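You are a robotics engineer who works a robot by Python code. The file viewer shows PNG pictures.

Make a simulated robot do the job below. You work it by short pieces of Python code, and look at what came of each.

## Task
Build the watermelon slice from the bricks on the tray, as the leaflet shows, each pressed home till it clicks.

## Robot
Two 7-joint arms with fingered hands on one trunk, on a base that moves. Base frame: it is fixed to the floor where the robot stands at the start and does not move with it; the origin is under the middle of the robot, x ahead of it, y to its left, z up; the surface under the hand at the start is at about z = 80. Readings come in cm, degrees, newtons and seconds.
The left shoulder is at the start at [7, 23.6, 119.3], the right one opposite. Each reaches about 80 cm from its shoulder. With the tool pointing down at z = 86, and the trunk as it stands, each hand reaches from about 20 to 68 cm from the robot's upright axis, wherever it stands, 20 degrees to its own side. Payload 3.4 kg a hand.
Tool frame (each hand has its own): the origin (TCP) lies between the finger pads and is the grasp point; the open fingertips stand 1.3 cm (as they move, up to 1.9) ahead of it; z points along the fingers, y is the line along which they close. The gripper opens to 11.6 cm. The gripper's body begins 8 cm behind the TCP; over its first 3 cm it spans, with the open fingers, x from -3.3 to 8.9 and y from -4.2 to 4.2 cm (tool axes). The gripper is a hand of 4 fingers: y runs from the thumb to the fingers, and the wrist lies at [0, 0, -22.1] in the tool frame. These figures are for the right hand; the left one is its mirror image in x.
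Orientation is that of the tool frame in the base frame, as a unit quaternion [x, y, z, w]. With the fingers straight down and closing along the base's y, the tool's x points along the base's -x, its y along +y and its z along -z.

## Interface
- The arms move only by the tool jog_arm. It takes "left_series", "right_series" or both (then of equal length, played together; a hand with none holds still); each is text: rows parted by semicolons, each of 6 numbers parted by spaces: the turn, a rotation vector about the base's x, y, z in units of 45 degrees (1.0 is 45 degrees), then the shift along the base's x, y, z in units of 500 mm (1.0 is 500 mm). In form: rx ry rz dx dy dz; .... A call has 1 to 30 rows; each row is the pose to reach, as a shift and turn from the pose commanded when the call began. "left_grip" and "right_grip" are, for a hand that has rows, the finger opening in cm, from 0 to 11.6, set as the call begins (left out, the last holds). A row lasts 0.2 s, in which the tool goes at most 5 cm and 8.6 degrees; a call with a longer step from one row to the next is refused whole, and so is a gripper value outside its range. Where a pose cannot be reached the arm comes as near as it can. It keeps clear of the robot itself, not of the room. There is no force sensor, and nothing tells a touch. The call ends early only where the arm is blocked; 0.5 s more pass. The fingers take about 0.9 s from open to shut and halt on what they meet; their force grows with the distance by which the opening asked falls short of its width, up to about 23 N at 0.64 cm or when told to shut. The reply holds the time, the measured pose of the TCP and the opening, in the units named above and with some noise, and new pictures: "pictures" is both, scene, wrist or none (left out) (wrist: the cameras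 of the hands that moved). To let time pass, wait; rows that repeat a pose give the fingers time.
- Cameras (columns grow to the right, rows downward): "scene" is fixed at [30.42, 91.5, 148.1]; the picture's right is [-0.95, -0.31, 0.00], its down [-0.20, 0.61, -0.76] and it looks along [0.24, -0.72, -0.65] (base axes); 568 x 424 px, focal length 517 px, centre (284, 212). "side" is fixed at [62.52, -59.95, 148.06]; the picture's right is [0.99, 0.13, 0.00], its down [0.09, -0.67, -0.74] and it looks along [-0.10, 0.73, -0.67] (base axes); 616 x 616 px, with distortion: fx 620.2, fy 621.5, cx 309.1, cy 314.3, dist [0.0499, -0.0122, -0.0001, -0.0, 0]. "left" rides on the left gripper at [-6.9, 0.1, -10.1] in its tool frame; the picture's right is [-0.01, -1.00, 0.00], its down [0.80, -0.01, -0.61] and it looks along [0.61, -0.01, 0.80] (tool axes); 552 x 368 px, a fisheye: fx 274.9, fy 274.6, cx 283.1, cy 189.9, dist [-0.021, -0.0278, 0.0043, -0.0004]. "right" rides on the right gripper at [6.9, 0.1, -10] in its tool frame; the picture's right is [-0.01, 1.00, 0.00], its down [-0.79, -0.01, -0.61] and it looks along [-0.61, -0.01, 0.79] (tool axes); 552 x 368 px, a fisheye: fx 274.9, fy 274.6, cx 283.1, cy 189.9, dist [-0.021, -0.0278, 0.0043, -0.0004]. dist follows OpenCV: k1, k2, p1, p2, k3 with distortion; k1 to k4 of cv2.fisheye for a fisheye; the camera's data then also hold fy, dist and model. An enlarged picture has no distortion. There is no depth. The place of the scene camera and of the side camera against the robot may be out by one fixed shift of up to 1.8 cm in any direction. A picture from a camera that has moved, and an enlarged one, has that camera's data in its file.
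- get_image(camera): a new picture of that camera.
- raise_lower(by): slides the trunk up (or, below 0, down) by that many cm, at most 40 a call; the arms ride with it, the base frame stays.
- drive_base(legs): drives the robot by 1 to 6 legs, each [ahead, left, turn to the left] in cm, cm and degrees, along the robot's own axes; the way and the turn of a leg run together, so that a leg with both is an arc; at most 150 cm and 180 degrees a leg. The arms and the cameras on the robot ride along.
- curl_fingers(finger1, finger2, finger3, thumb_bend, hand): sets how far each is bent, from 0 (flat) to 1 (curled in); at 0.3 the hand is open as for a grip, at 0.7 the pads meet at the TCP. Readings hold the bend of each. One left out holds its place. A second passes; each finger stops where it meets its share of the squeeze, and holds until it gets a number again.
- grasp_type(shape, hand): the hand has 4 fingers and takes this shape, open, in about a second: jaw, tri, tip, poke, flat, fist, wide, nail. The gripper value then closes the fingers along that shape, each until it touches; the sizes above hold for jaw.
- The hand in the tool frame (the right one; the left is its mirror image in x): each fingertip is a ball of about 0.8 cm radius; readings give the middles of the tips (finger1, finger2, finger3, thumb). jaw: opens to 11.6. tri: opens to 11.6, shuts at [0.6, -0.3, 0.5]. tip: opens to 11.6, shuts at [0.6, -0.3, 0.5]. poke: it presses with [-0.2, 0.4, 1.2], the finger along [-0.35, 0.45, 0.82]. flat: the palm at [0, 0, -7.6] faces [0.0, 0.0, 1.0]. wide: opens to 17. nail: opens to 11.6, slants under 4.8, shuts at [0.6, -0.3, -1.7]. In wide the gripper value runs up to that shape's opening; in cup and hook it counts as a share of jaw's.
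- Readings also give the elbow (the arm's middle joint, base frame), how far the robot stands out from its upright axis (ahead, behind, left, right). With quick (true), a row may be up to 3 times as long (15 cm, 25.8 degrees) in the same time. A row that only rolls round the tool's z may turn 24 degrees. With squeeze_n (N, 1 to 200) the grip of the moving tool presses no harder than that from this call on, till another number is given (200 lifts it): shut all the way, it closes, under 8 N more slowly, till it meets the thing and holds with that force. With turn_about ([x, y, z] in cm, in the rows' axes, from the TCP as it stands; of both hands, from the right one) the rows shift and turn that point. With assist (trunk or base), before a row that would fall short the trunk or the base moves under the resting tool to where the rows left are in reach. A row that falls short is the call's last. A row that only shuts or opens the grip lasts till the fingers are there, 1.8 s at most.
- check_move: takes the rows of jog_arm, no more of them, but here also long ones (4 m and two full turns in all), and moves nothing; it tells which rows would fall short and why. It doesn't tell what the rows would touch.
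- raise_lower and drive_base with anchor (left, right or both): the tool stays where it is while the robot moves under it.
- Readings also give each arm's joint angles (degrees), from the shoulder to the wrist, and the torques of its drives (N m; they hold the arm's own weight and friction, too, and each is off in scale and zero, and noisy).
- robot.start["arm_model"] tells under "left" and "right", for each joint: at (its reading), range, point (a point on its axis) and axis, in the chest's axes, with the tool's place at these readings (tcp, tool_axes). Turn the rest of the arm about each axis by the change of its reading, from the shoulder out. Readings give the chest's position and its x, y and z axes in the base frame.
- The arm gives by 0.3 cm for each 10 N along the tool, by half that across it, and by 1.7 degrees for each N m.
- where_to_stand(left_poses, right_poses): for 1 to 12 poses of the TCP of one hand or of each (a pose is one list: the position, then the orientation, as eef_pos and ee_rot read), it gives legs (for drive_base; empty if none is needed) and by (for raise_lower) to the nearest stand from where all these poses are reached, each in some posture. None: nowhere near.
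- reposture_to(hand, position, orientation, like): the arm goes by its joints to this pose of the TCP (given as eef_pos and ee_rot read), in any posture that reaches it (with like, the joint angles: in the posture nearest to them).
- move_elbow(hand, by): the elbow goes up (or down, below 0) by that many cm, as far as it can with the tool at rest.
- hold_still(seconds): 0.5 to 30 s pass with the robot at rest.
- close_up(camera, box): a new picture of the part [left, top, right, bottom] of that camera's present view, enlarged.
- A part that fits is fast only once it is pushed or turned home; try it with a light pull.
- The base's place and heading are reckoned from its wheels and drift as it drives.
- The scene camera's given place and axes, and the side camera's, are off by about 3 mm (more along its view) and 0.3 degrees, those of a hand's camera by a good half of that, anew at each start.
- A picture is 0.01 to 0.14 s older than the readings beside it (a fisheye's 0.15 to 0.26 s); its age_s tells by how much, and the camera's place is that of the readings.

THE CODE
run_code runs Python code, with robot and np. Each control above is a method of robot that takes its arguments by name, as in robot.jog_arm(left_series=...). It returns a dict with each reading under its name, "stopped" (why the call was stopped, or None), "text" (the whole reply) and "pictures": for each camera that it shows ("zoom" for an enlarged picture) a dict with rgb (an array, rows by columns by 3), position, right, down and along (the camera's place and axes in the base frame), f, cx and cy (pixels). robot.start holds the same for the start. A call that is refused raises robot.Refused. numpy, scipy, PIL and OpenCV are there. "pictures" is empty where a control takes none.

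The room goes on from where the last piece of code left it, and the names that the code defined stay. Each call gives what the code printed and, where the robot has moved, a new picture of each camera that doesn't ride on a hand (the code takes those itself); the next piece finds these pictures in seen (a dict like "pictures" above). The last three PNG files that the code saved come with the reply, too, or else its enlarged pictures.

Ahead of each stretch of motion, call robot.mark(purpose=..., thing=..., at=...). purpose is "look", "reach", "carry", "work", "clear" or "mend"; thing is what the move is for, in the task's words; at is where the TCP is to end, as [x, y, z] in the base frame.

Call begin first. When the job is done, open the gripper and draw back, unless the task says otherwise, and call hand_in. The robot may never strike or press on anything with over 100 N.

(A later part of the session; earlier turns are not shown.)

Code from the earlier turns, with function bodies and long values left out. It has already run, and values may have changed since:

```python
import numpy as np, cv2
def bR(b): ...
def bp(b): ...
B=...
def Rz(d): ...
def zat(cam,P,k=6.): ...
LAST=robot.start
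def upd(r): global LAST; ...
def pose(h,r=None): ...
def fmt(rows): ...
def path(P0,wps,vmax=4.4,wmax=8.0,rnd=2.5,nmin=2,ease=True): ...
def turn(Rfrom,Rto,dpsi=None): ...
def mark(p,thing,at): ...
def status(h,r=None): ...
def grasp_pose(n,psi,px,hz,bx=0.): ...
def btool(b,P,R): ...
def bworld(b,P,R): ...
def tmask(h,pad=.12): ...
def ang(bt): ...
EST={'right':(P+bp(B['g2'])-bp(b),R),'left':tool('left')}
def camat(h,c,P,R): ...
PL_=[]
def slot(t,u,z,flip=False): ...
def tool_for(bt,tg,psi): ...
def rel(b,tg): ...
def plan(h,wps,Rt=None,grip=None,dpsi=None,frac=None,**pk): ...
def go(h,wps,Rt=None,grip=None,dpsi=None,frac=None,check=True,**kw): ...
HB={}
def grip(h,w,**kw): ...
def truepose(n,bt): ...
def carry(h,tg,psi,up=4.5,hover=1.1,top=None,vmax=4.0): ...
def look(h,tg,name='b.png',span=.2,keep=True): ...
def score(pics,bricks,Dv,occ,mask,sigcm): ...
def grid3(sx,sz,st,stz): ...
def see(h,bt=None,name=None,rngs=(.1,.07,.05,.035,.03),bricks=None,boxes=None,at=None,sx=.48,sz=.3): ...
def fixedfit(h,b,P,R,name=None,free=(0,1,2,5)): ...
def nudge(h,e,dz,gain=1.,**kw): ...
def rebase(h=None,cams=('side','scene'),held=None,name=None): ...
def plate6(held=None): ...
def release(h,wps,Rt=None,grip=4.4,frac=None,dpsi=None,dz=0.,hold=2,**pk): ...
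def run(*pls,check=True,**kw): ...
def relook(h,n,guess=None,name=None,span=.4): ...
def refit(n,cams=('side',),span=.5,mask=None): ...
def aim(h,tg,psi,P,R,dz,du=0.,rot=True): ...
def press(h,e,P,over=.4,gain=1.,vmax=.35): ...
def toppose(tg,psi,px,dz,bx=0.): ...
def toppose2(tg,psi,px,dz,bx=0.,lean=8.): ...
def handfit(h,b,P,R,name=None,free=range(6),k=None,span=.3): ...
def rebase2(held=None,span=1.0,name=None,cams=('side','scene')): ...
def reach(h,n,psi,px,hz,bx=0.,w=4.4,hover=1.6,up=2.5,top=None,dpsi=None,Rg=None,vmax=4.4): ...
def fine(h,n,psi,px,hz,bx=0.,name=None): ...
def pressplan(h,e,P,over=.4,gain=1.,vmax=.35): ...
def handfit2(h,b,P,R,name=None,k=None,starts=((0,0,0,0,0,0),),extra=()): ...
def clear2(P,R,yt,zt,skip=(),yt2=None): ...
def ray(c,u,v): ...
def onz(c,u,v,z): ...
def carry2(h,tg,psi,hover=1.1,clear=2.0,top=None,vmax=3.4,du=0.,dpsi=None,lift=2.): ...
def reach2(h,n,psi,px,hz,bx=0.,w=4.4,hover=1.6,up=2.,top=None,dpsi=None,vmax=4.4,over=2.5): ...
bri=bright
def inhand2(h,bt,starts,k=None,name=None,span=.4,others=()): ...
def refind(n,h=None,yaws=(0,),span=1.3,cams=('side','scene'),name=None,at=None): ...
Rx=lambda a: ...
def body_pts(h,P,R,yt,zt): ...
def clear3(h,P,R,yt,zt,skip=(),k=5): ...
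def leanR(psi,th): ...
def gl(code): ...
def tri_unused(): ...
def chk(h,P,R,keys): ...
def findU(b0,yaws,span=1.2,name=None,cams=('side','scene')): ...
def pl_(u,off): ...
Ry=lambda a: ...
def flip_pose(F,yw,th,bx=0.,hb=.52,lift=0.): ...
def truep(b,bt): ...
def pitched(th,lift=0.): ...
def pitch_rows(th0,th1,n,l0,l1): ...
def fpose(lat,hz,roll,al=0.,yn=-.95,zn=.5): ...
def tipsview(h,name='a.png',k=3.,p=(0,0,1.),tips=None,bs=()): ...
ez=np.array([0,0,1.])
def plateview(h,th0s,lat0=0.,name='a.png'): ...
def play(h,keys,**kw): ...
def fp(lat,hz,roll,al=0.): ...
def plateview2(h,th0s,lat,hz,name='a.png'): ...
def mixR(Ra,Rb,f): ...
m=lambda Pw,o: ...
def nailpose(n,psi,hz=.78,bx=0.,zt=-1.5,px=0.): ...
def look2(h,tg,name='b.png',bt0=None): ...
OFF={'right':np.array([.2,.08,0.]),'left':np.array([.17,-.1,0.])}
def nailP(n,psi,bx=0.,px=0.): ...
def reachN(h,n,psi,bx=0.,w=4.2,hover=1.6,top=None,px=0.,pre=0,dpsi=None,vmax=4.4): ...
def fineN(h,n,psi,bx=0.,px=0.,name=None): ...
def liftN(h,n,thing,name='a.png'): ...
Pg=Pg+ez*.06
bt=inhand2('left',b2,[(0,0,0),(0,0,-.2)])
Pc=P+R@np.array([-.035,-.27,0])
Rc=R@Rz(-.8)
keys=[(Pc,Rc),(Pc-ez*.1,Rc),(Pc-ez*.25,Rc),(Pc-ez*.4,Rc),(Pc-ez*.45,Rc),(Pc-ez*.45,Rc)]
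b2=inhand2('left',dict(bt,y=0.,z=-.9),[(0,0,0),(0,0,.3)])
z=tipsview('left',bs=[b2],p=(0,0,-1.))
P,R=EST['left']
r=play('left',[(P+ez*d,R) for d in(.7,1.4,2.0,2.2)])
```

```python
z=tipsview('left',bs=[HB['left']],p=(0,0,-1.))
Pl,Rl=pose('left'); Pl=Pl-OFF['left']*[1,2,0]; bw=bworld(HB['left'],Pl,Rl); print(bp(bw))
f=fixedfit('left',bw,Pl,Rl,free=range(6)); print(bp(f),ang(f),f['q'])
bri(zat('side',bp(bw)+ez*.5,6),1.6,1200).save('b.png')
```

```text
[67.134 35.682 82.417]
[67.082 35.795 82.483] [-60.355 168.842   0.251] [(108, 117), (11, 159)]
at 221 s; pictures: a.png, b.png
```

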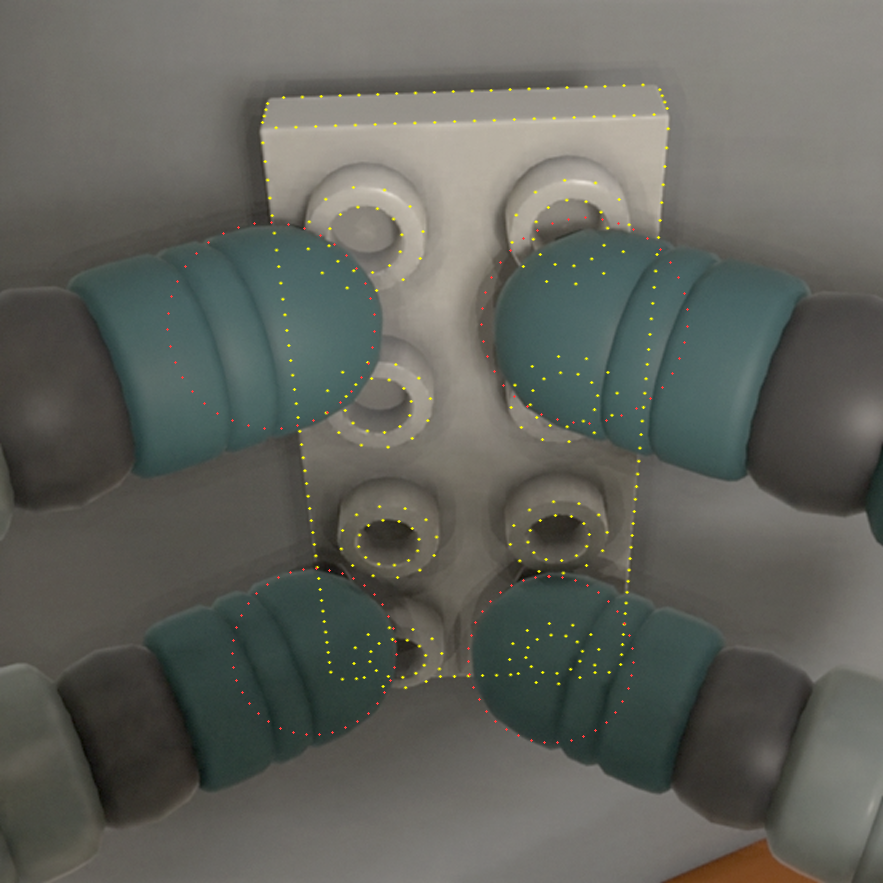

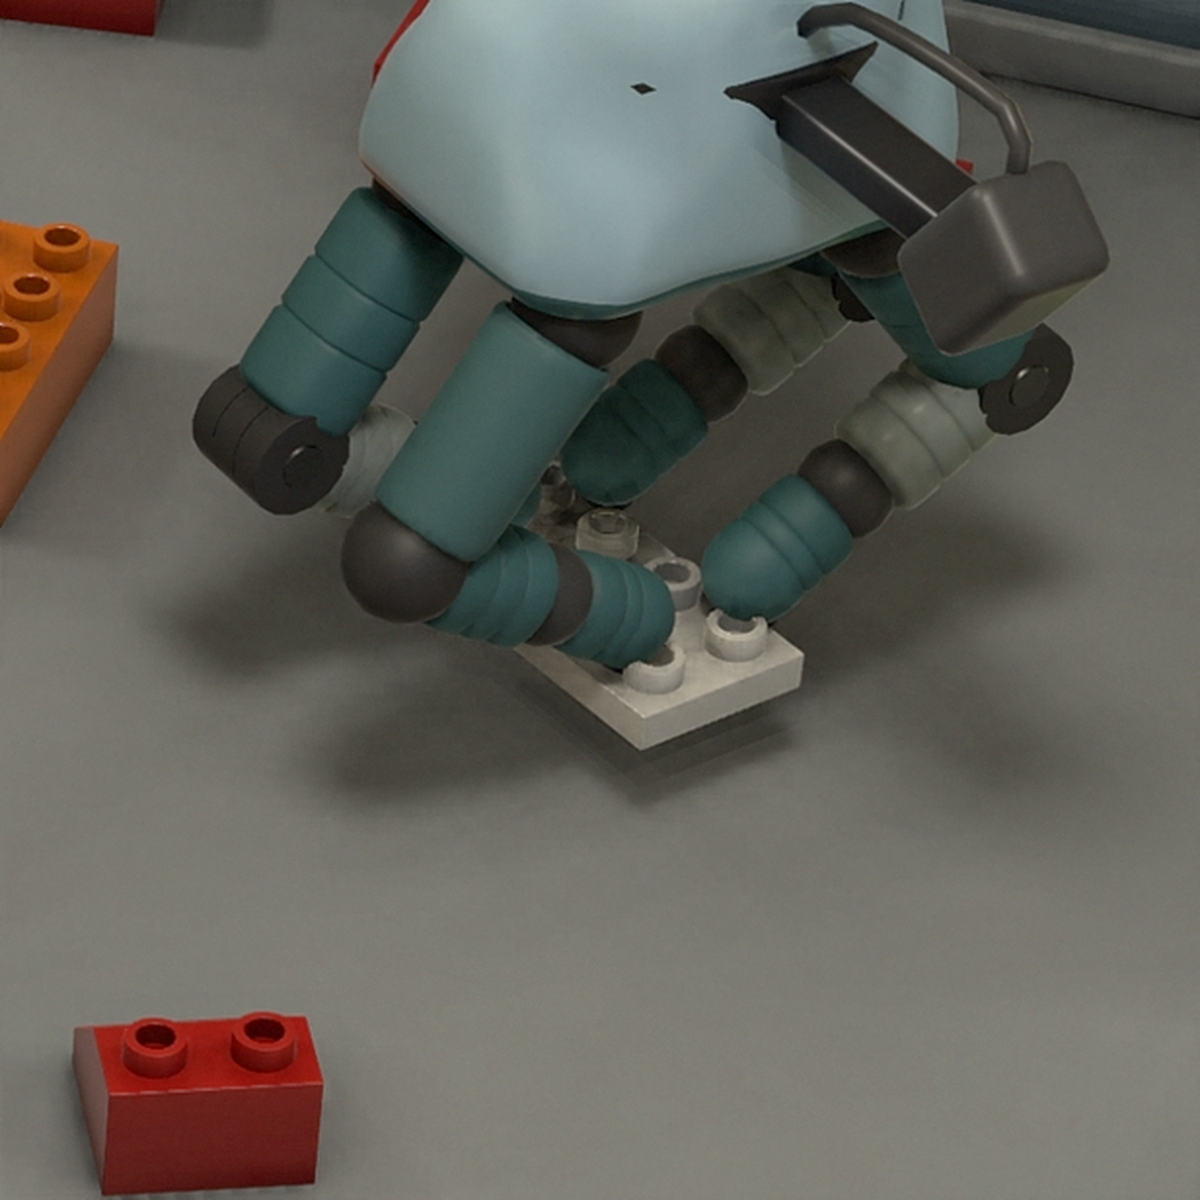

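```python
tg=slot('p4',4.8,3.2); psi=B['base']['yaw']-180
P,R=EST['left']; Pt,Rt=tool_for(HB['left'],tg,psi); print(Pt,P,turn(R,Rt))
u=(Pt-P)*[1,1,0]; u/=np.linalg.norm(u)
mark('carry','white 2x4 plate',Pt)
r=go('left',[P+u*3.+ez*.3],mixR(R,Rt,.3),vmax=1.2,wmax=5.); print(r['left_fingertips'])
HB['left']=inhand2('left',HB['left'],[(0,0,0),(0,0,1.8)],name='a.png')
```

```text
[48.604 20.816 83.65 ] [67.364 35.876 81.918] [  0.294   0.219 -54.316]
left 5 rows t=222.7 read-est [ 0.13 -0.02  0.09] [0.51 0.22 0.1 ] w 0.99
[[-1.96, 1.29, -1.85], [1.95, 1.2, -1.85], [1.92, -1.06, -1.89], [-1.89, -1.1, -1.92]]
 held [-0.036 -0.325 -0.486] [ 0.85  0.27 -3.07] [(144, 164)]
  tips on brick [[2.0, 1.49, 1.4], [-1.91, 1.61, 1.38], [-2.0, -0.65, 1.38], [1.8, -0.89, 1.43]]
at 223 s; pictures: scene, side, a.png
```

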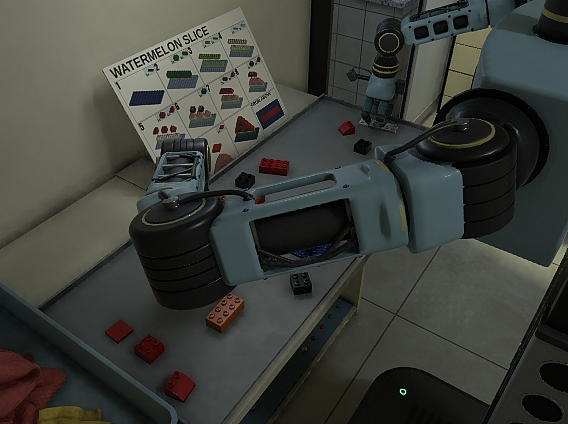

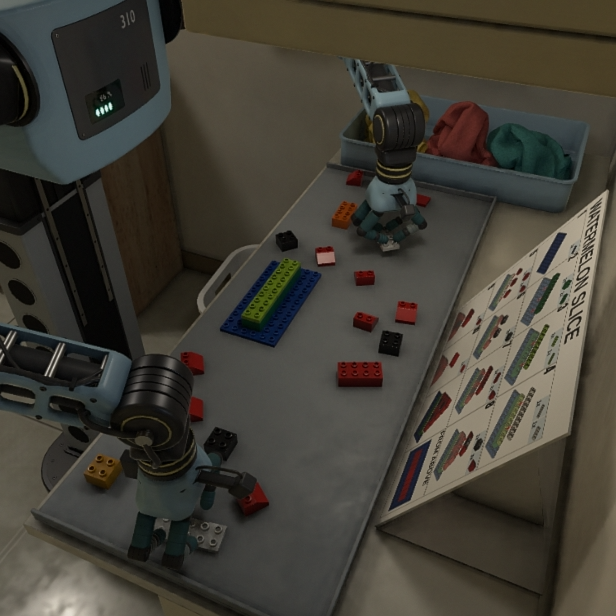

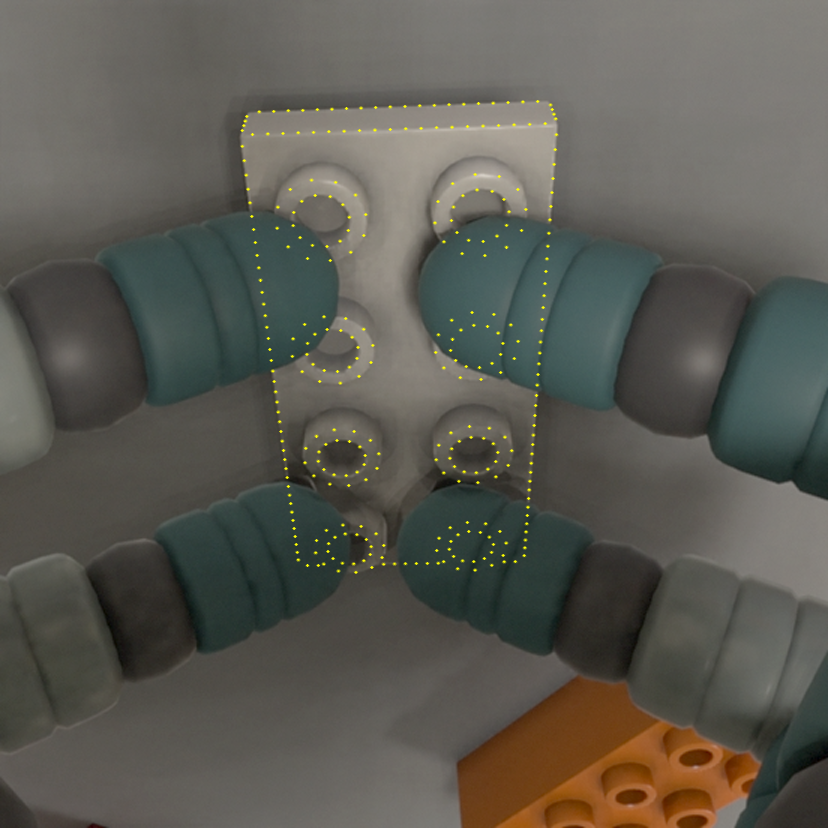

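```python
P,R=EST['left']; Pt,Rt=tool_for(HB['left'],tg,psi)
hov=.75; zt=Pt[2]+hov+.35
a=P+u*1.2; a[2]=zt-.6; b_=Pt.copy(); b_[2]=zt
mark('carry','white 2x4 plate',Pt)
p=plan('left',[a,b_,Pt+ez*hov],Rt,frac=[.1,1,1],vmax=3.0,rnd=1.5,wmax=6.)
def settle(p):
    p['post']=1; return p
def run(*pls,check=True,**kw):
    ln=lambda p: len(p.get('pre',[]))+p.get('post',0)
    n=max(ln(p)+len(path(p['P'],p['K'],**p['pk'])) for p in pls); a={}
    for p in pls:
        rows=path(p['P'],p['K'],**{**p['pk'],'nmin':n-ln(p)})
        a[p['h']+'_series']=fmt(p.get('pre',[])+rows+rows[-1:]*p.get('post',0))
    if check:
        t=robot.check_move(**a)['text']
        if 'every row is in reach' not in t or 'short' in t: print(t); raise RuntimeError('reach')
    for p in pls:
        if p['grip'] is not None: a[p['h']+'_grip']=p['grip']
    r=upd(robot.jog_arm(**a,**kw))
    for p in pls:
        h=p['h']; EST[h]=p['end']; P2,R2=pose(h)
        print('%s %d rows t=%.1f read-est'%(h,n,r['time_s']),(P2-EST[h][0]).round(2),turn(EST[h][1],R2).round(2),'w',r[h+'_gripper_width'])
    if r.get('stopped'): print(r['text']); raise RuntimeError('stopped')
    return r
r=run(settle(p)); print(r['left_fingertips'])
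HB['left']=inhand2('left',HB['left'],[(0,0,0)],span=.3,name='a.png')
P,R,e=look('left',tg)
```

```text
left 10 rows t=225.0 read-est [0.   0.01 0.21] [ 0.05 -0.01  0.37] w 0.98
[[-1.96, 1.29, -1.85], [1.95, 1.2, -1.85], [1.92, -1.06, -1.89], [-1.89, -1.1, -1.92]]
 held [-0.063 -0.322 -0.505] [ 0.63 -0.16 -3.05] [(149, 164)]
  tips on brick [[1.98, 1.49, 1.36], [-1.93, 1.61, 1.37], [-2.02, -0.65, 1.38], [1.79, -0.89, 1.4]]
 held [-0.06  -0.321 -0.503] [ 0.55 -0.11 -3.02] [(147, 164)]
 seen-est [-0.01   0.073  0.212] [-0.02  0.02  0.45] (825, 846, 0.41)
 off slot [0.04  0.026 0.98 ] [-0.28  0.41  0.4 ]
at 225 s; pictures: scene, side, a.png, b.png
```

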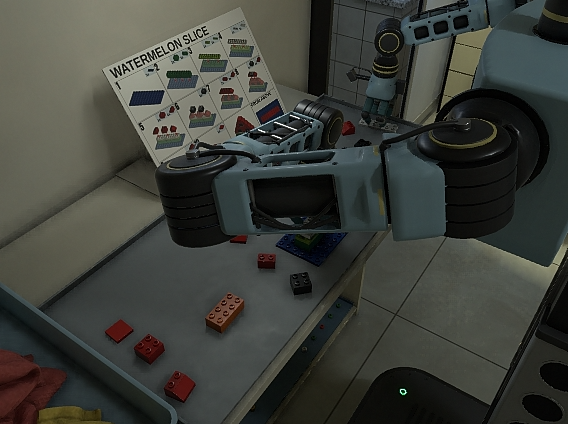

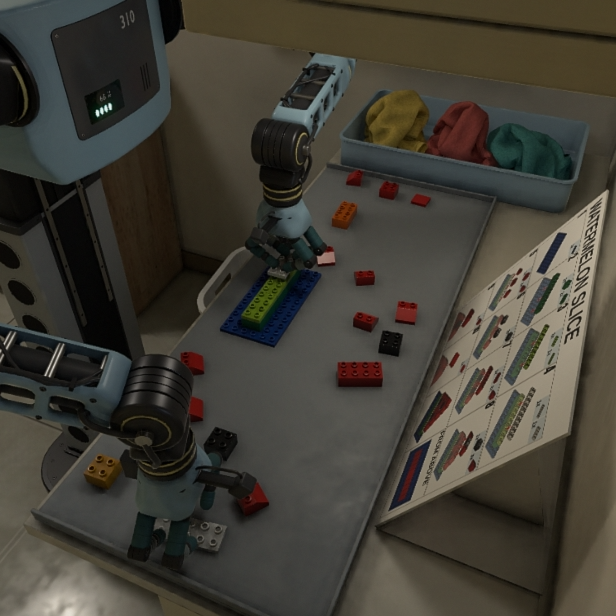

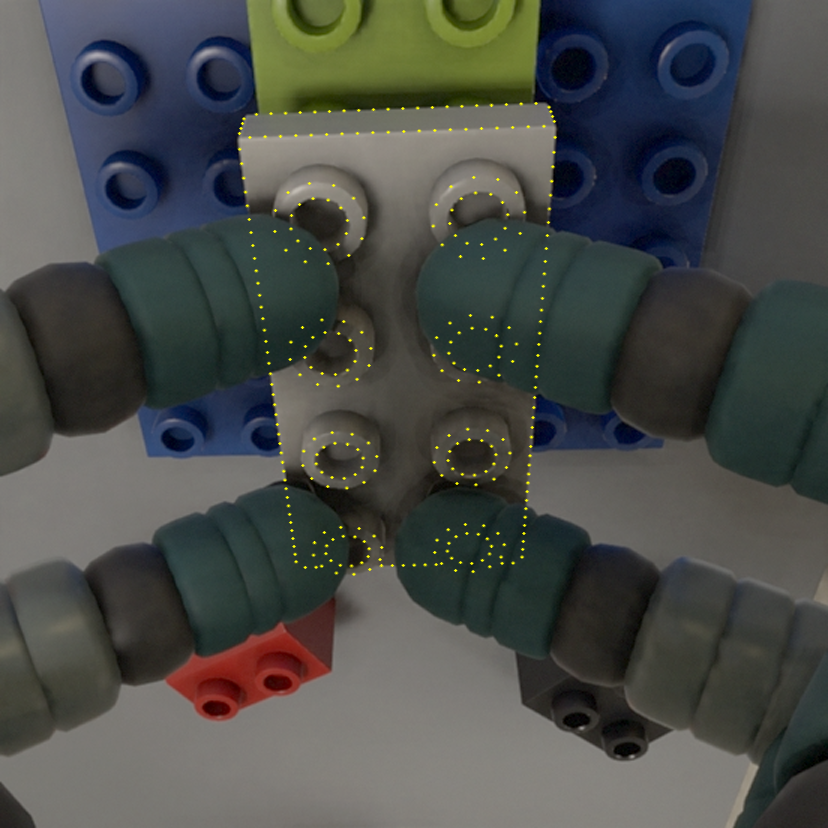

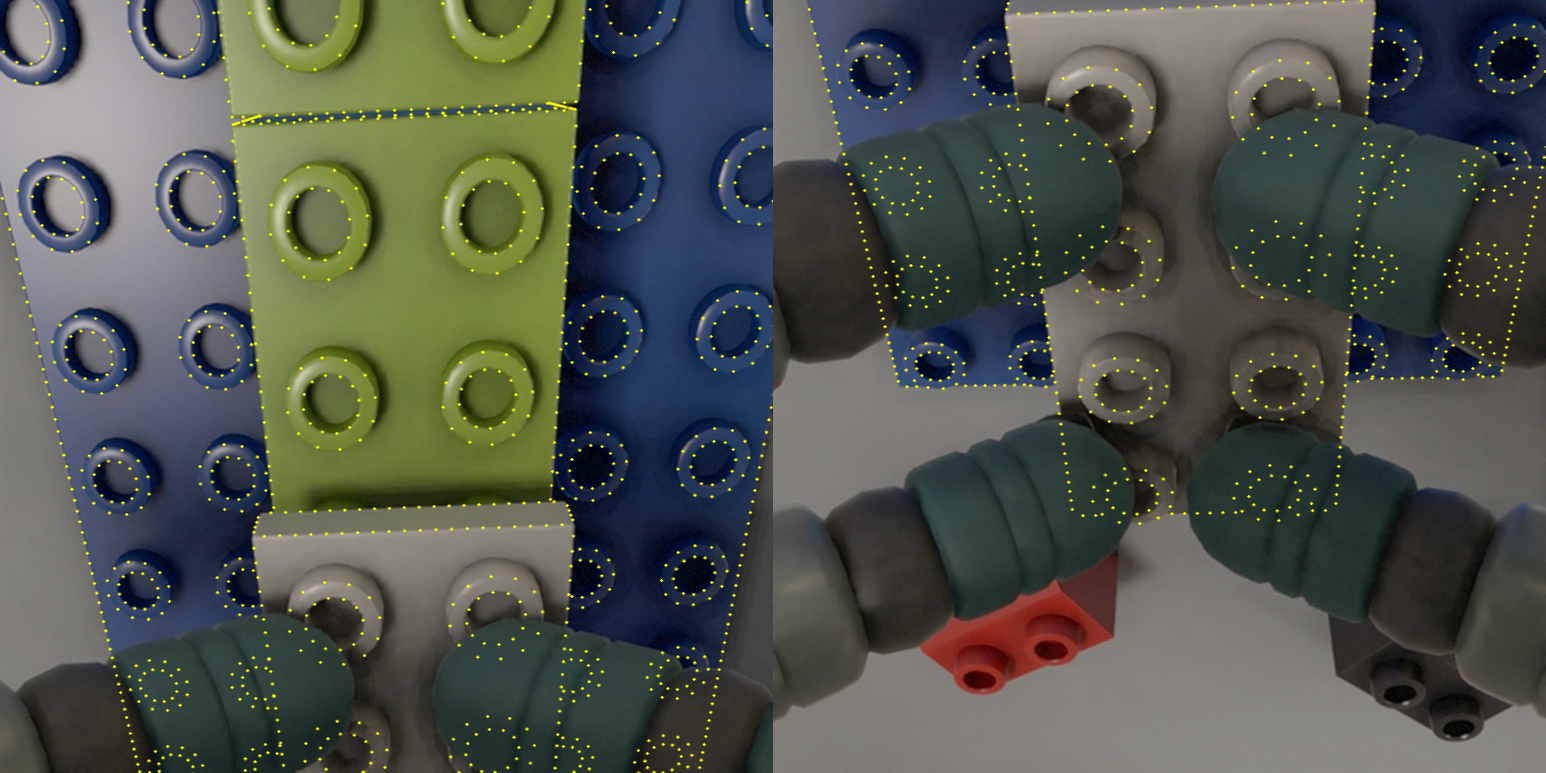

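```python
def setdown(h,tg,psi,P,R,dz=-.2,du=0.,name='b.png',via=.5,thing=None):
    EST[h]=(P,EST[h][1]); Pa,Ra=aim(h,tg,psi,P,R,via,du=du); Pe=Pa+ez*(dz-via); R0c=EST[h][1]
    n1=max(1,int(np.ceil(np.linalg.norm(Pa-P)/.45))); n2=max(1,int(np.ceil((via-dz)/.28)))
    keys=[(P+(Pa-P)*[1,1,0]+(Pa-P)*[0,0,k/(n1+1)],Ra) for k in range(1,n1+2)]+[(Pa+(Pe-Pa)*k/n2,Ra) for k in range(1,n2+1)]
    if thing: mark('carry',thing,Pe)
    play(h,keys); OFF[h]=OFF[h]; return look2(h,tg,name=name)
OFF['left']=pose('left')[0]-P; print(OFF)
P2,R2,e=setdown('left',tg,psi,P,R,thing='white 2x4 plate'); status('left')
```

```text
{'right': array([0.2 , 0.08, 0.  ]), 'left': array([ 0.015, -0.064,  0.001])}
 seen-est [-0.023 -0.068  0.073] [-0.31 -0.    0.13] (768, 787, 0.4)
 off slot [-0.133 -0.019  0.423] [-0.35  0.04 -0.15] [(144, 156)] load 0.51 read-seen [ 0.04  0.   -0.07]
left t 226.6 P [48.69 20.68 83.9 ] psi -108.97 tilt [-0.31 -0.36] w 1.12 q [76.0, 28.4, -100.9, 114.3, 70.5, -79.3, 86.1] 
   tq [4.6, -0.11, 1.29, 0.66, 0.18, 0.27, 0.07] tips [[-1.89, 1.17, -1.99], [1.87, 1.22, -2.01], [1.86, -0.86, -2.05], [-1.84, -1.1, -2.01]]
at 227 s; pictures: scene, side, b.png
```

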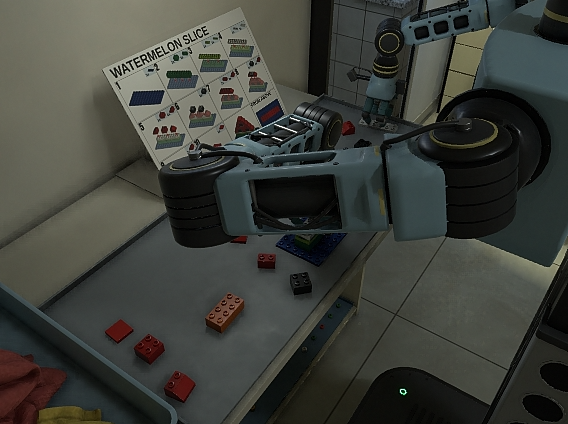

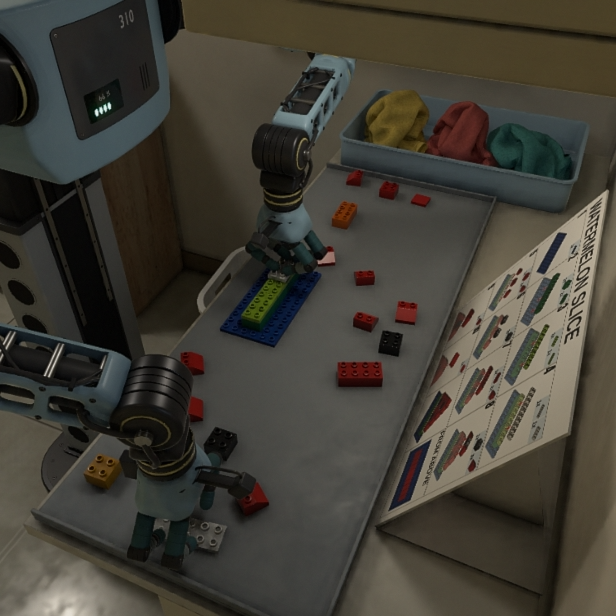

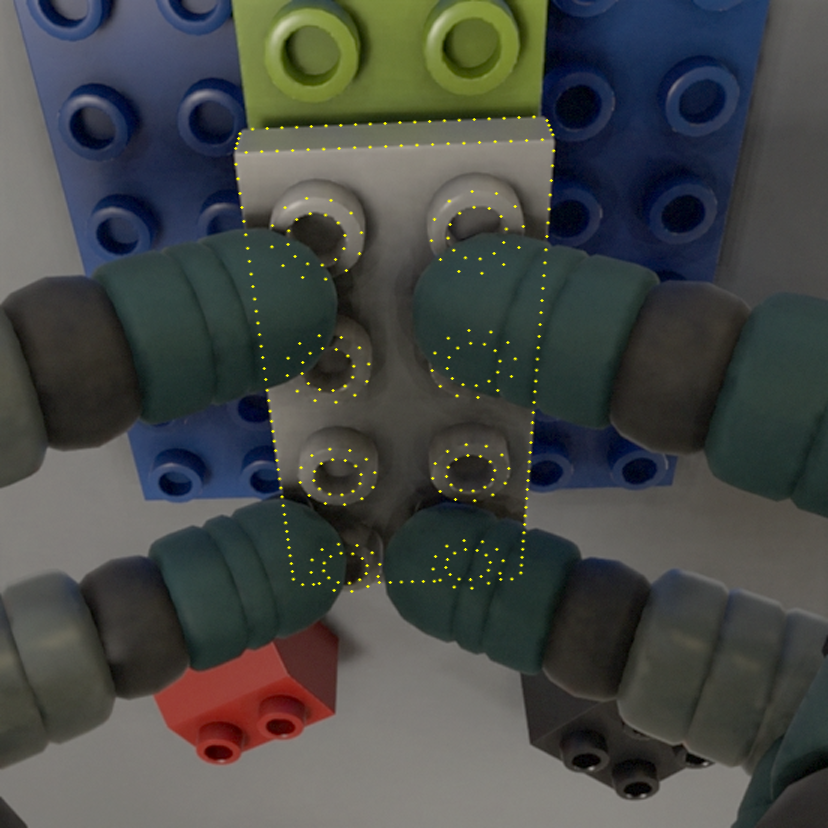

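```python
Rb=bR(B['base'])
def nudge(h,tg,e,up=.4,down=.45,gain=1.2,name='b.png'):
    P,R=EST[h]; d=bR(B['base'])@np.array([-e[0][0]*gain,-e[0][1]*gain,0])
    play(h,[(P+ez*up+d*.3,R),(P+ez*up+d,R),(P+ez*(up-down/2)+d,R),(P+ez*(up-down)+d,R)]); return look2(h,tg,name=name)
mark('work','seat the white 2x4 plate',EST['left'][0])
P2,R2,e=nudge('left',tg,e)
```

```text
seen-est [-0.038 -0.065  0.089] [-0.27  0.03  0.14] (784, 802, 0.43)
 off slot [-0.135 -0.017  0.424] [-0.31  0.09 -0.1 ] [(136, 153)] load 0.57 read-seen [ 0.05  0.   -0.09]
at 228 s; pictures: scene, side, b.png
```

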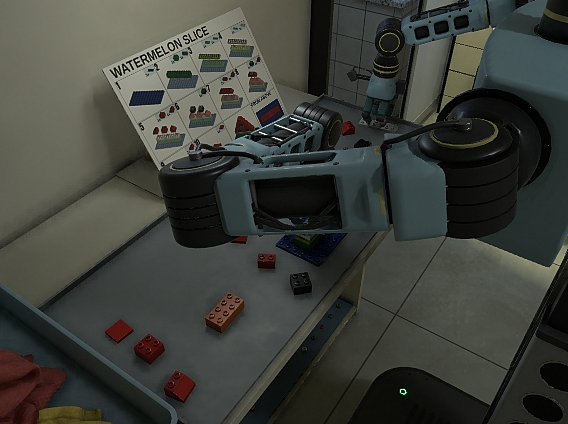

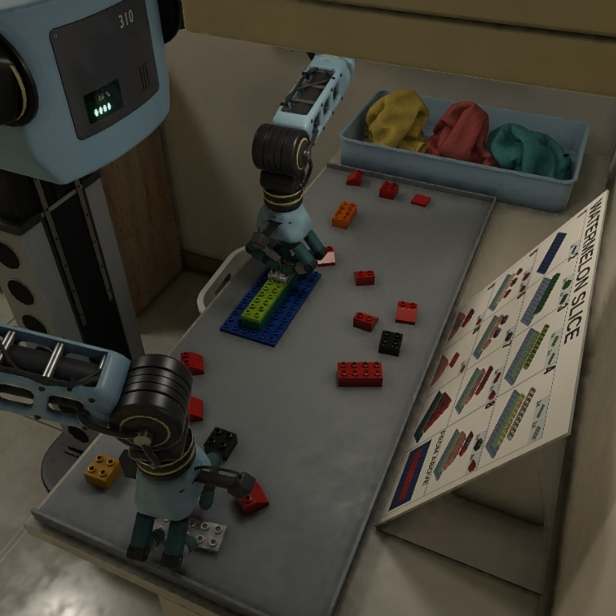

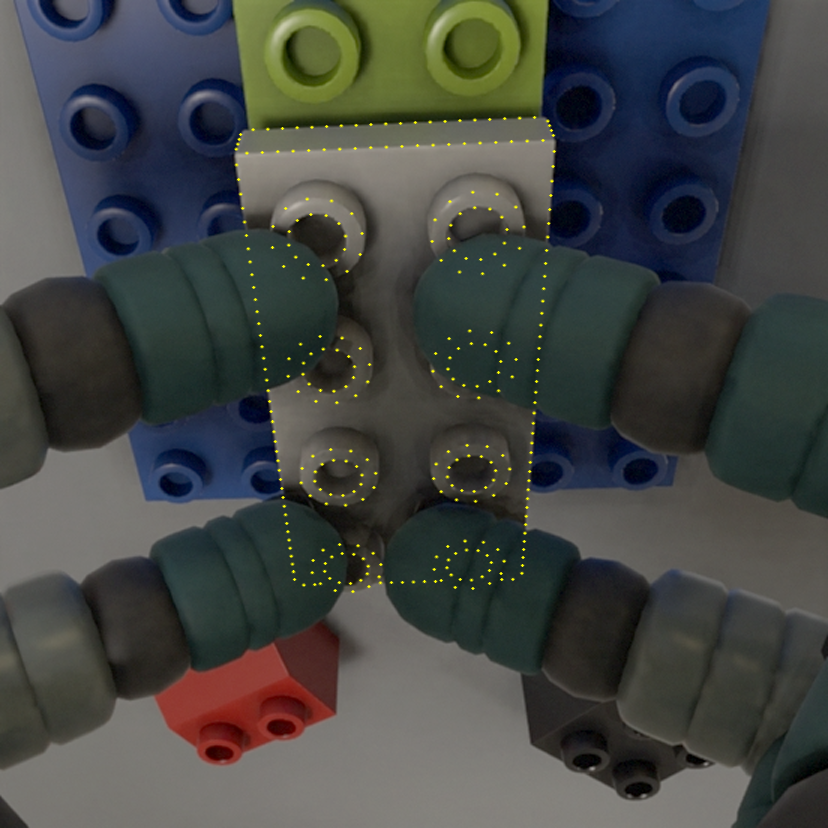

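```python
P,R=EST['left']; mark('work','seat the white 2x4 plate',P+ez*.72)
r=play('left',[(P+ez*.45,R),(P+ez*.72,R),(P+ez*.72,R)])
HB['left']=inhand2('left',HB['left'],[(0,0,0)],span=.3)
P,R,e=look('left',tg); print(pose('left')[0]-P)
```

```text
held [-0.064 -0.355 -0.55 ] [ 0.2  -0.25 -3.38] [(140, 155)]
  tips on brick [[1.92, 1.38, 1.38], [-1.88, 1.61, 1.49], [-2.0, -0.41, 1.46], [1.73, -0.81, 1.31]]
 held [-0.067 -0.357 -0.554] [ 0.28 -0.3  -3.4 ] [(140, 155)]
 seen-est [ 0.005 -0.192 -0.154] [-0.13  0.16  0.13] (754, 795, 0.41)
 off slot [-0.026  0.002  0.367] [-0.16  0.35  0.06]
[ 0.206  0.103 -0.054]
at 228 s; pictures: scene, side, b.png
```

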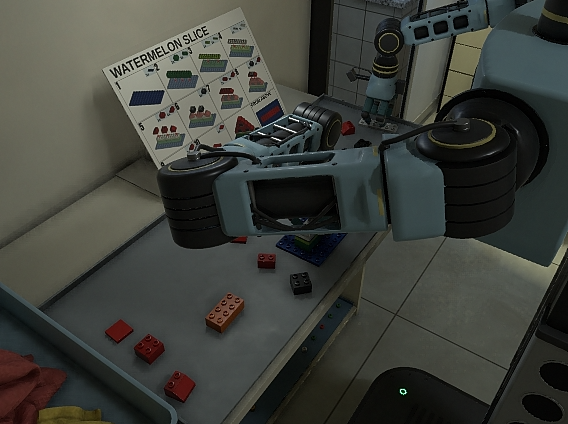

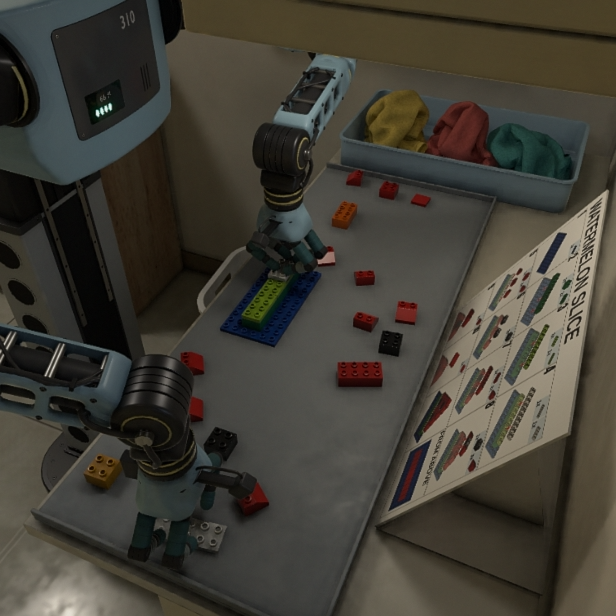

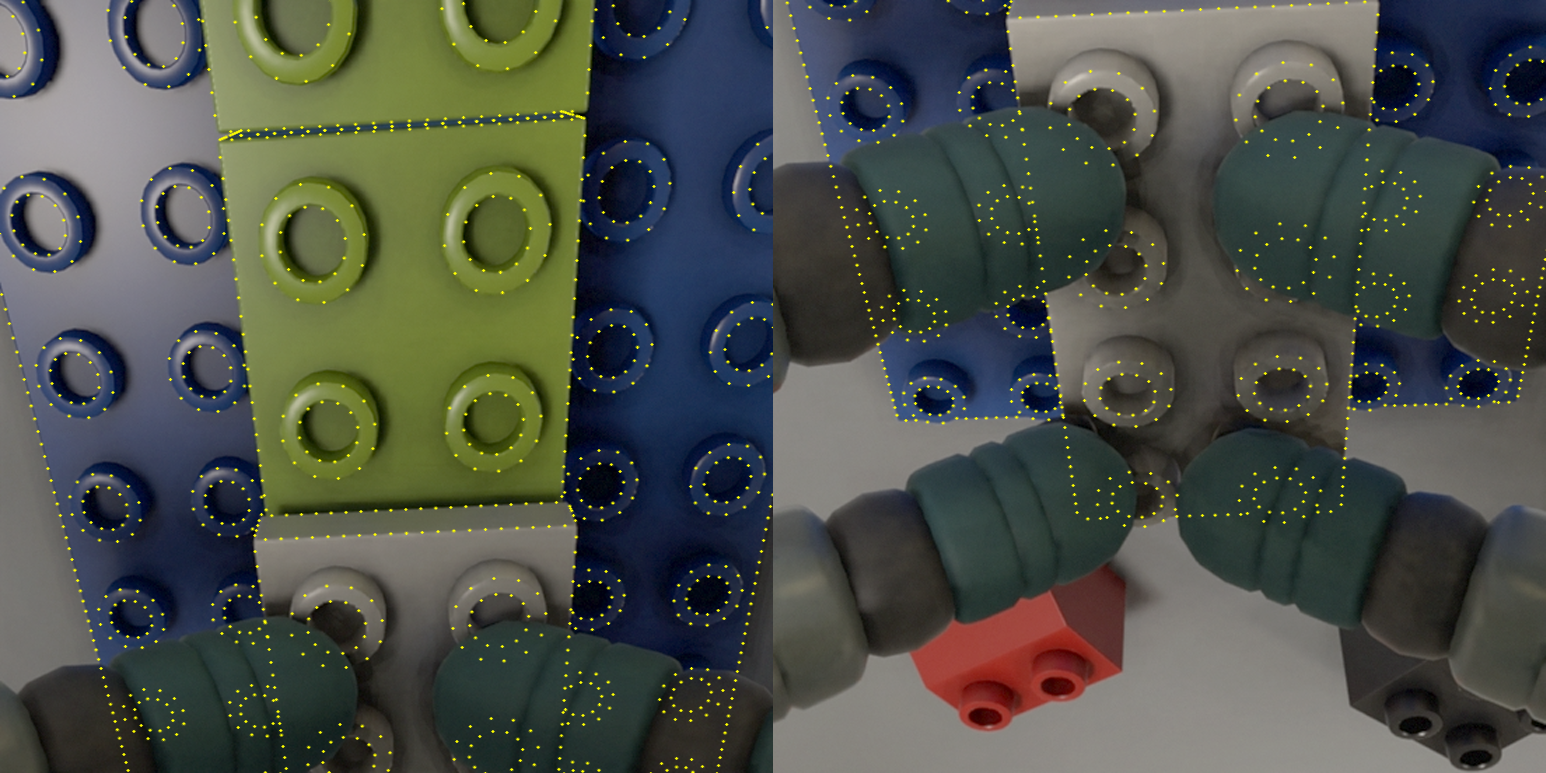

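```python
def press(h,tg,depth,thing,step=.3,d=(0,0,0),name='b.png'):
    P,R=EST[h]; n=max(1,int(np.ceil(depth/step))); d=np.array(d,float); mark('work','press the %s home'%thing,P-ez*depth)
    play(h,[(P-ez*depth*k/n+d*min(1,2*k/n),R) for k in range(1,n+1)]); print('tq',LAST[h+'_joint torques'],LAST[h+'_fingertips']); return look2(h,tg,name=name)
OFF['left']=pose('left')[0]-P; EST['left']=(np.r_[P[:2],EST['left'][0][2]],EST['left'][1])
P2,R2,e=press('left',tg,1.55,'white 2x4 plate')
```

```text
tq [2.4, -0.09, -0.74, -0.37, 0.18, 0.97, 0.04] [[-1.96, 1.15, -2.0], [1.88, 1.09, -2.06], [1.86, -0.8, -2.2], [-1.78, -1.06, -2.08]]
 seen-est [0.162 0.066 0.035] [-0.32  0.1  -0.03] (721, 758, 0.4)
 off slot [-0.03   0.003  0.028] [-0.06  0.13  0.02] [(136, 150)] load 0.93 read-seen [ 0.04  0.04 -0.09]
at 230 s; pictures: scene, side, b.png
```

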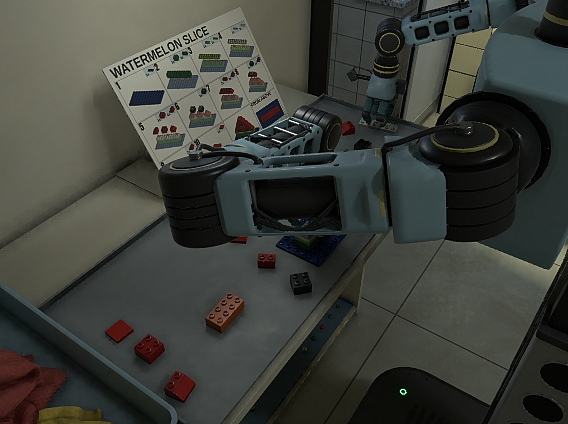

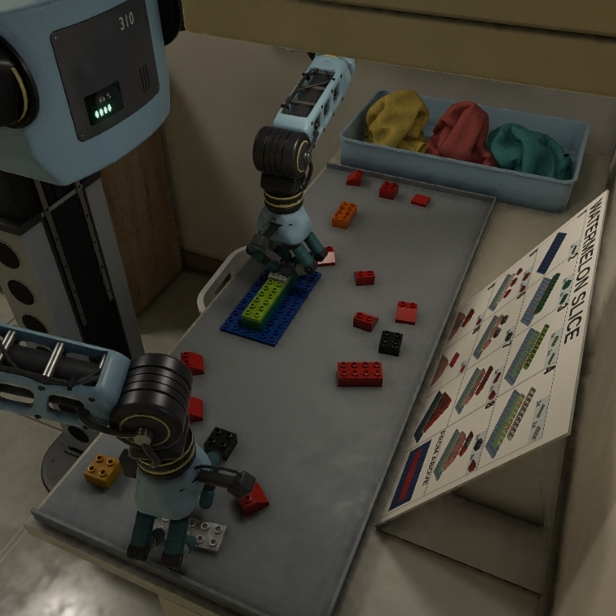

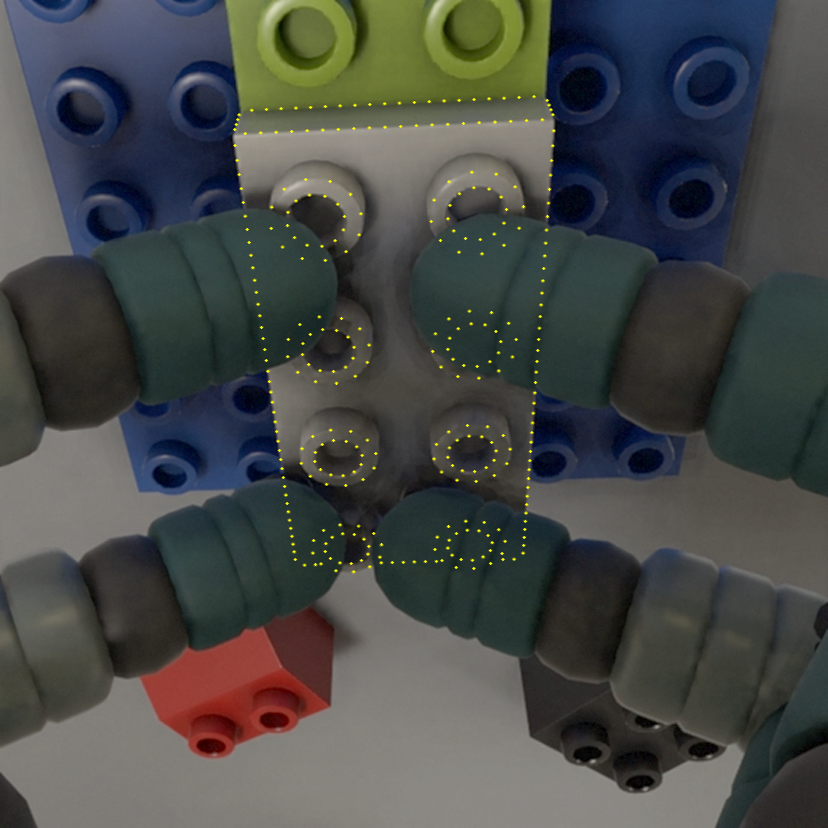

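```python
PL_.append(dict(tg)); del B['w4']
Pg,Rg=fineN('right','w6',B['w6']['yaw']-180,bx=.1,name='a.png'); print(clear3('right',Pg+ez*.25,Rg,2.6,-1.7,skip=('w6',),k=3))
P,R=EST['left']; mark('clear','white 2x4 plate',P+ez*1.0)
r=play('left',[(P+ez*.55,R),(P+ez*1.0,R)])
EST['left']=(P2+ez*.05,R); P=EST['left'][0]
psiD=B['sD']['yaw']; Pd,Rd=grasp_pose('sD',psiD,-1.9,1.1,bx=-.5)
pl=release('left',[P+ez*3.,Pd*[1,1,0]+ez*(P[2]+3.),Pd+ez*4.],Rd,grip=4.2,frac=[.05,1,1],hold=1)
pr=settle(plan('right',[Pg+ez*1.,Pg-ez*.05],Rg,vmax=.8,rnd=.3))
mark('reach','white 2x6 plate',Pg)
r=run(pl,pr,squeeze_n=200)
bt=inhand2('right',btool(B['w6'],*EST['right']),[(0,0,0)],name='a.png')
```

```text
held [-0.064  0.159  0.98 ] [-0.06 -0.21  0.04] [(433, 466)]
 true-est [-0.07  0.17 -0.02] [ 0.04 -0.22  0.04] read [ 0.06 -0.05  0.09]
[('rimR', (0.24, 'f')), ('sC', (1.53, 'f')), ('tray', (1.78, 'f'))]
left 8 rows t=232.8 read-est [-0.09  0.22 -0.12] [-0.06  0.41  0.31] w 4.26
right 8 rows t=232.8 read-est [ 0.1  -0.28  0.05] [-0.08 -0.33  0.01] w 3.59
 held [-0.129 -0.16  -0.895] [-0.15 -0.24 -0.  ] [(423, 447)]
  tips on brick [[2.06, -2.78, 0.82], [-1.83, -2.68, 0.83], [-1.73, 2.35, 0.81], [2.03, 2.29, 0.86]]
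at 233 s; pictures: scene, side, a.png
```

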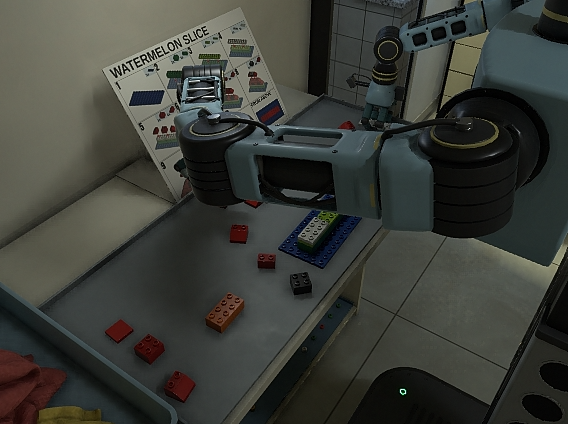

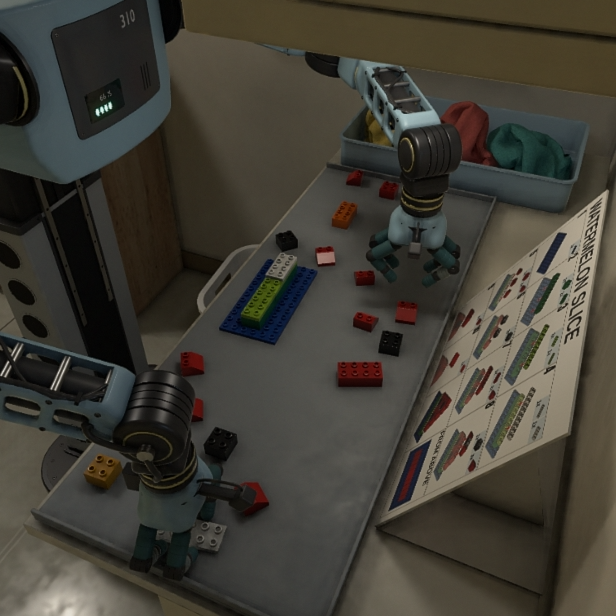

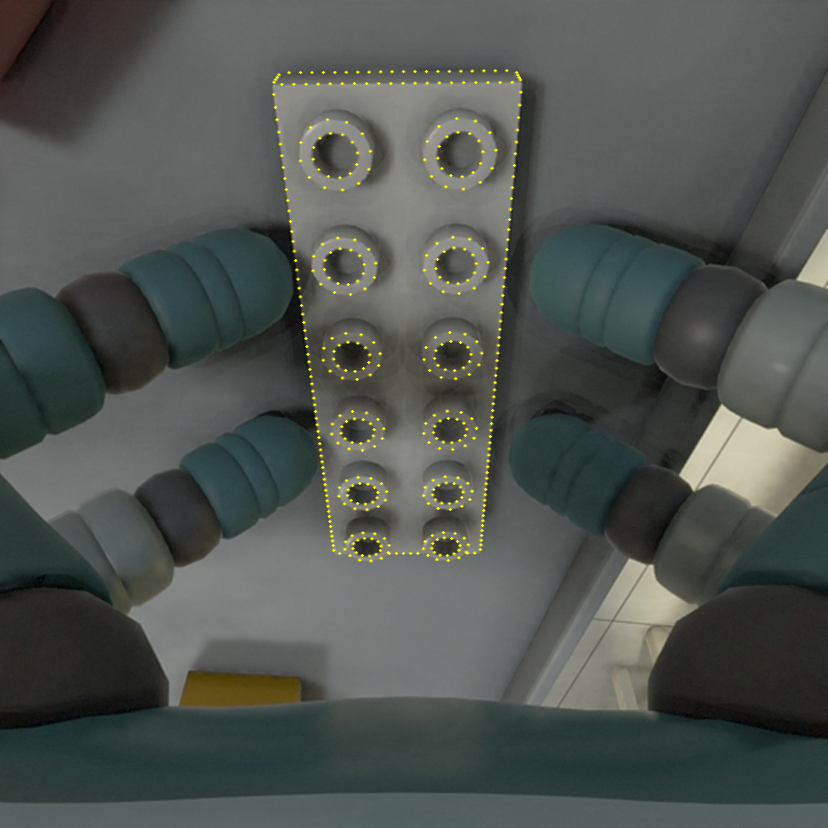

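```python
def liftN(h,bt,thing,name='a.png',sq=5):
    r=grip(h,0,squeeze_n=sq); P,R=EST[h]
    b1=inhand2(h,dict(bt,y=0.),[(0,0,0)])
    mark('carry',thing,P+ez*1.8)
    r=play(h,[(P+ez*d,R) for d in(.6,1.3,1.8)]); print(r[h+'_fingertips'],r[h+'_gripper_width'])
    HB[h]=inhand2(h,b1,[(0,0,0),(0,0,.4),(0,0,1.7)],name=name)
liftN('right',bt,'white 2x6 plate')
```

```text
right grip 0 -> 1.99 t 233.6 [[1.88, 1.89, -1.64], [-1.91, 1.76, -1.68], [-1.9, -1.76, -1.87], [1.87, -1.68, -1.73]]
 held [-0.1    0.006 -0.853] [-0.16 -0.29  0.43] [(337, 367)]
  tips on brick [[1.99, -1.87, 0.79], [-1.8, -1.77, 0.81], [-1.82, 1.75, 1.01], [1.95, 1.7, 0.89]]
[[1.89, 1.43, -1.83], [-1.85, 1.53, -1.91], [-1.84, -1.39, -1.81], [1.88, -1.28, -1.82]] 1.24
 held [-0.093 -0.143 -0.526] [-1.95 -0.73  0.17] [(288, 301)]
  tips on brick [[1.97, -1.61, 1.28], [-1.77, -1.72, 1.3], [-1.77, 1.2, 1.3], [1.95, 1.1, 1.36]]
at 235 s; pictures: scene, side, a.png
```

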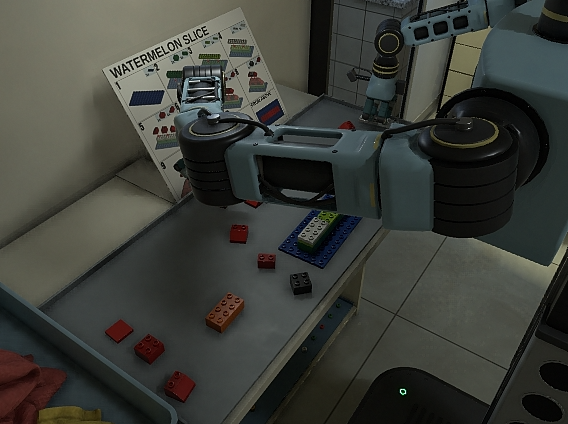

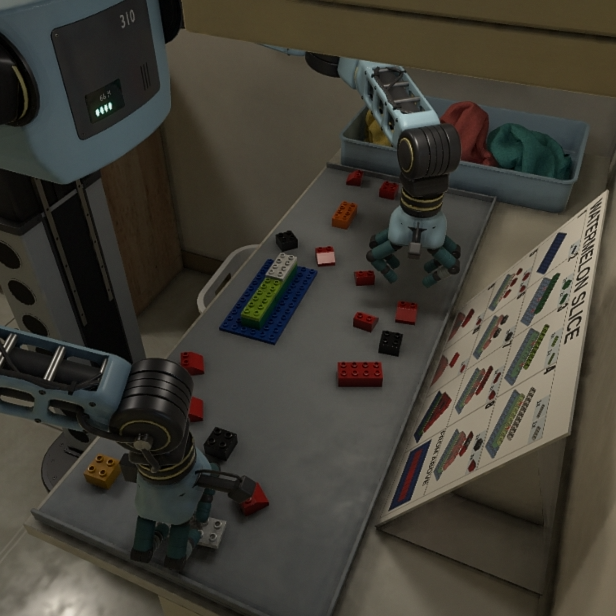

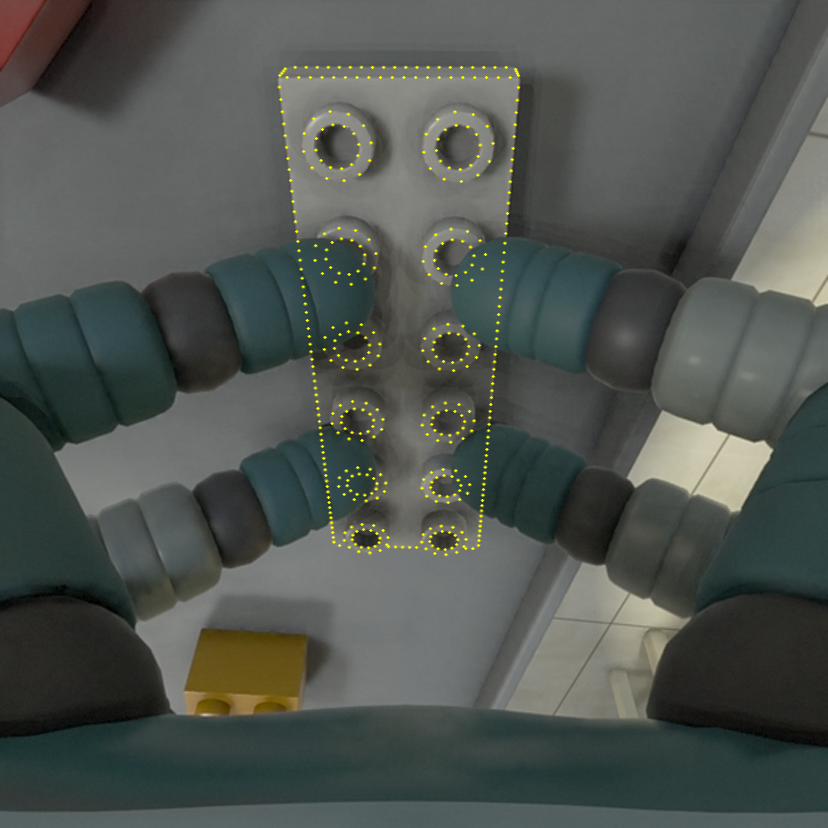

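```python
rebase2(span=.6,cams=('side',))
f=fixedfit('left',PL_[-1],*EST['left'],free=range(6)); print('white 2x4',*rel(f,PL_[-1]),f['q'])
tg=slot('p6',-3.2,3.2); psi=B['base']['yaw']-180
P,R=EST['right']; Pt,Rt=tool_for(HB['right'],tg,psi); print(Pt,P,turn(R,Rt))
mark('carry','white 2x6 plate',Pt)
r=go('right',[P+[-.3,2.2,.4]],mixR(R,Rt,.05),vmax=1.2); print(r['right_fingertips'])
HB['right']=inhand2('right',HB['right'],[(0,0,0),(0,0,1.8)],name='a.png')
```

```text
plate moved [0.302 0.549 0.   ] 2.29 [(1392, 1549)]
white 2x4 [ 0.     0.009 -0.002] [ 0.06 -0.01  0.09] [(357, 366), (370, 375)]
[45.996 13.642 83.629] [ 43.964 -25.45   81.808] [ 2.387  0.434 82.997]
right 4 rows t=235.8 read-est [ 0.2  -0.22 -0.12] [-0.3  -0.35 -0.01] w 1.22
[[1.87, 1.44, -1.76], [-1.93, 1.53, -1.67], [-1.84, -1.39, -1.81], [1.88, -1.28, -1.82]]
 held [-0.082 -0.126 -0.51 ] [-1.98 -0.32 -0.29] [(278, 300)]
  tips on brick [[1.94, -1.62, 1.21], [-1.86, -1.69, 1.09], [-1.76, 1.23, 1.33], [1.96, 1.1, 1.36]]
at 236 s; pictures: scene, side, a.png
```

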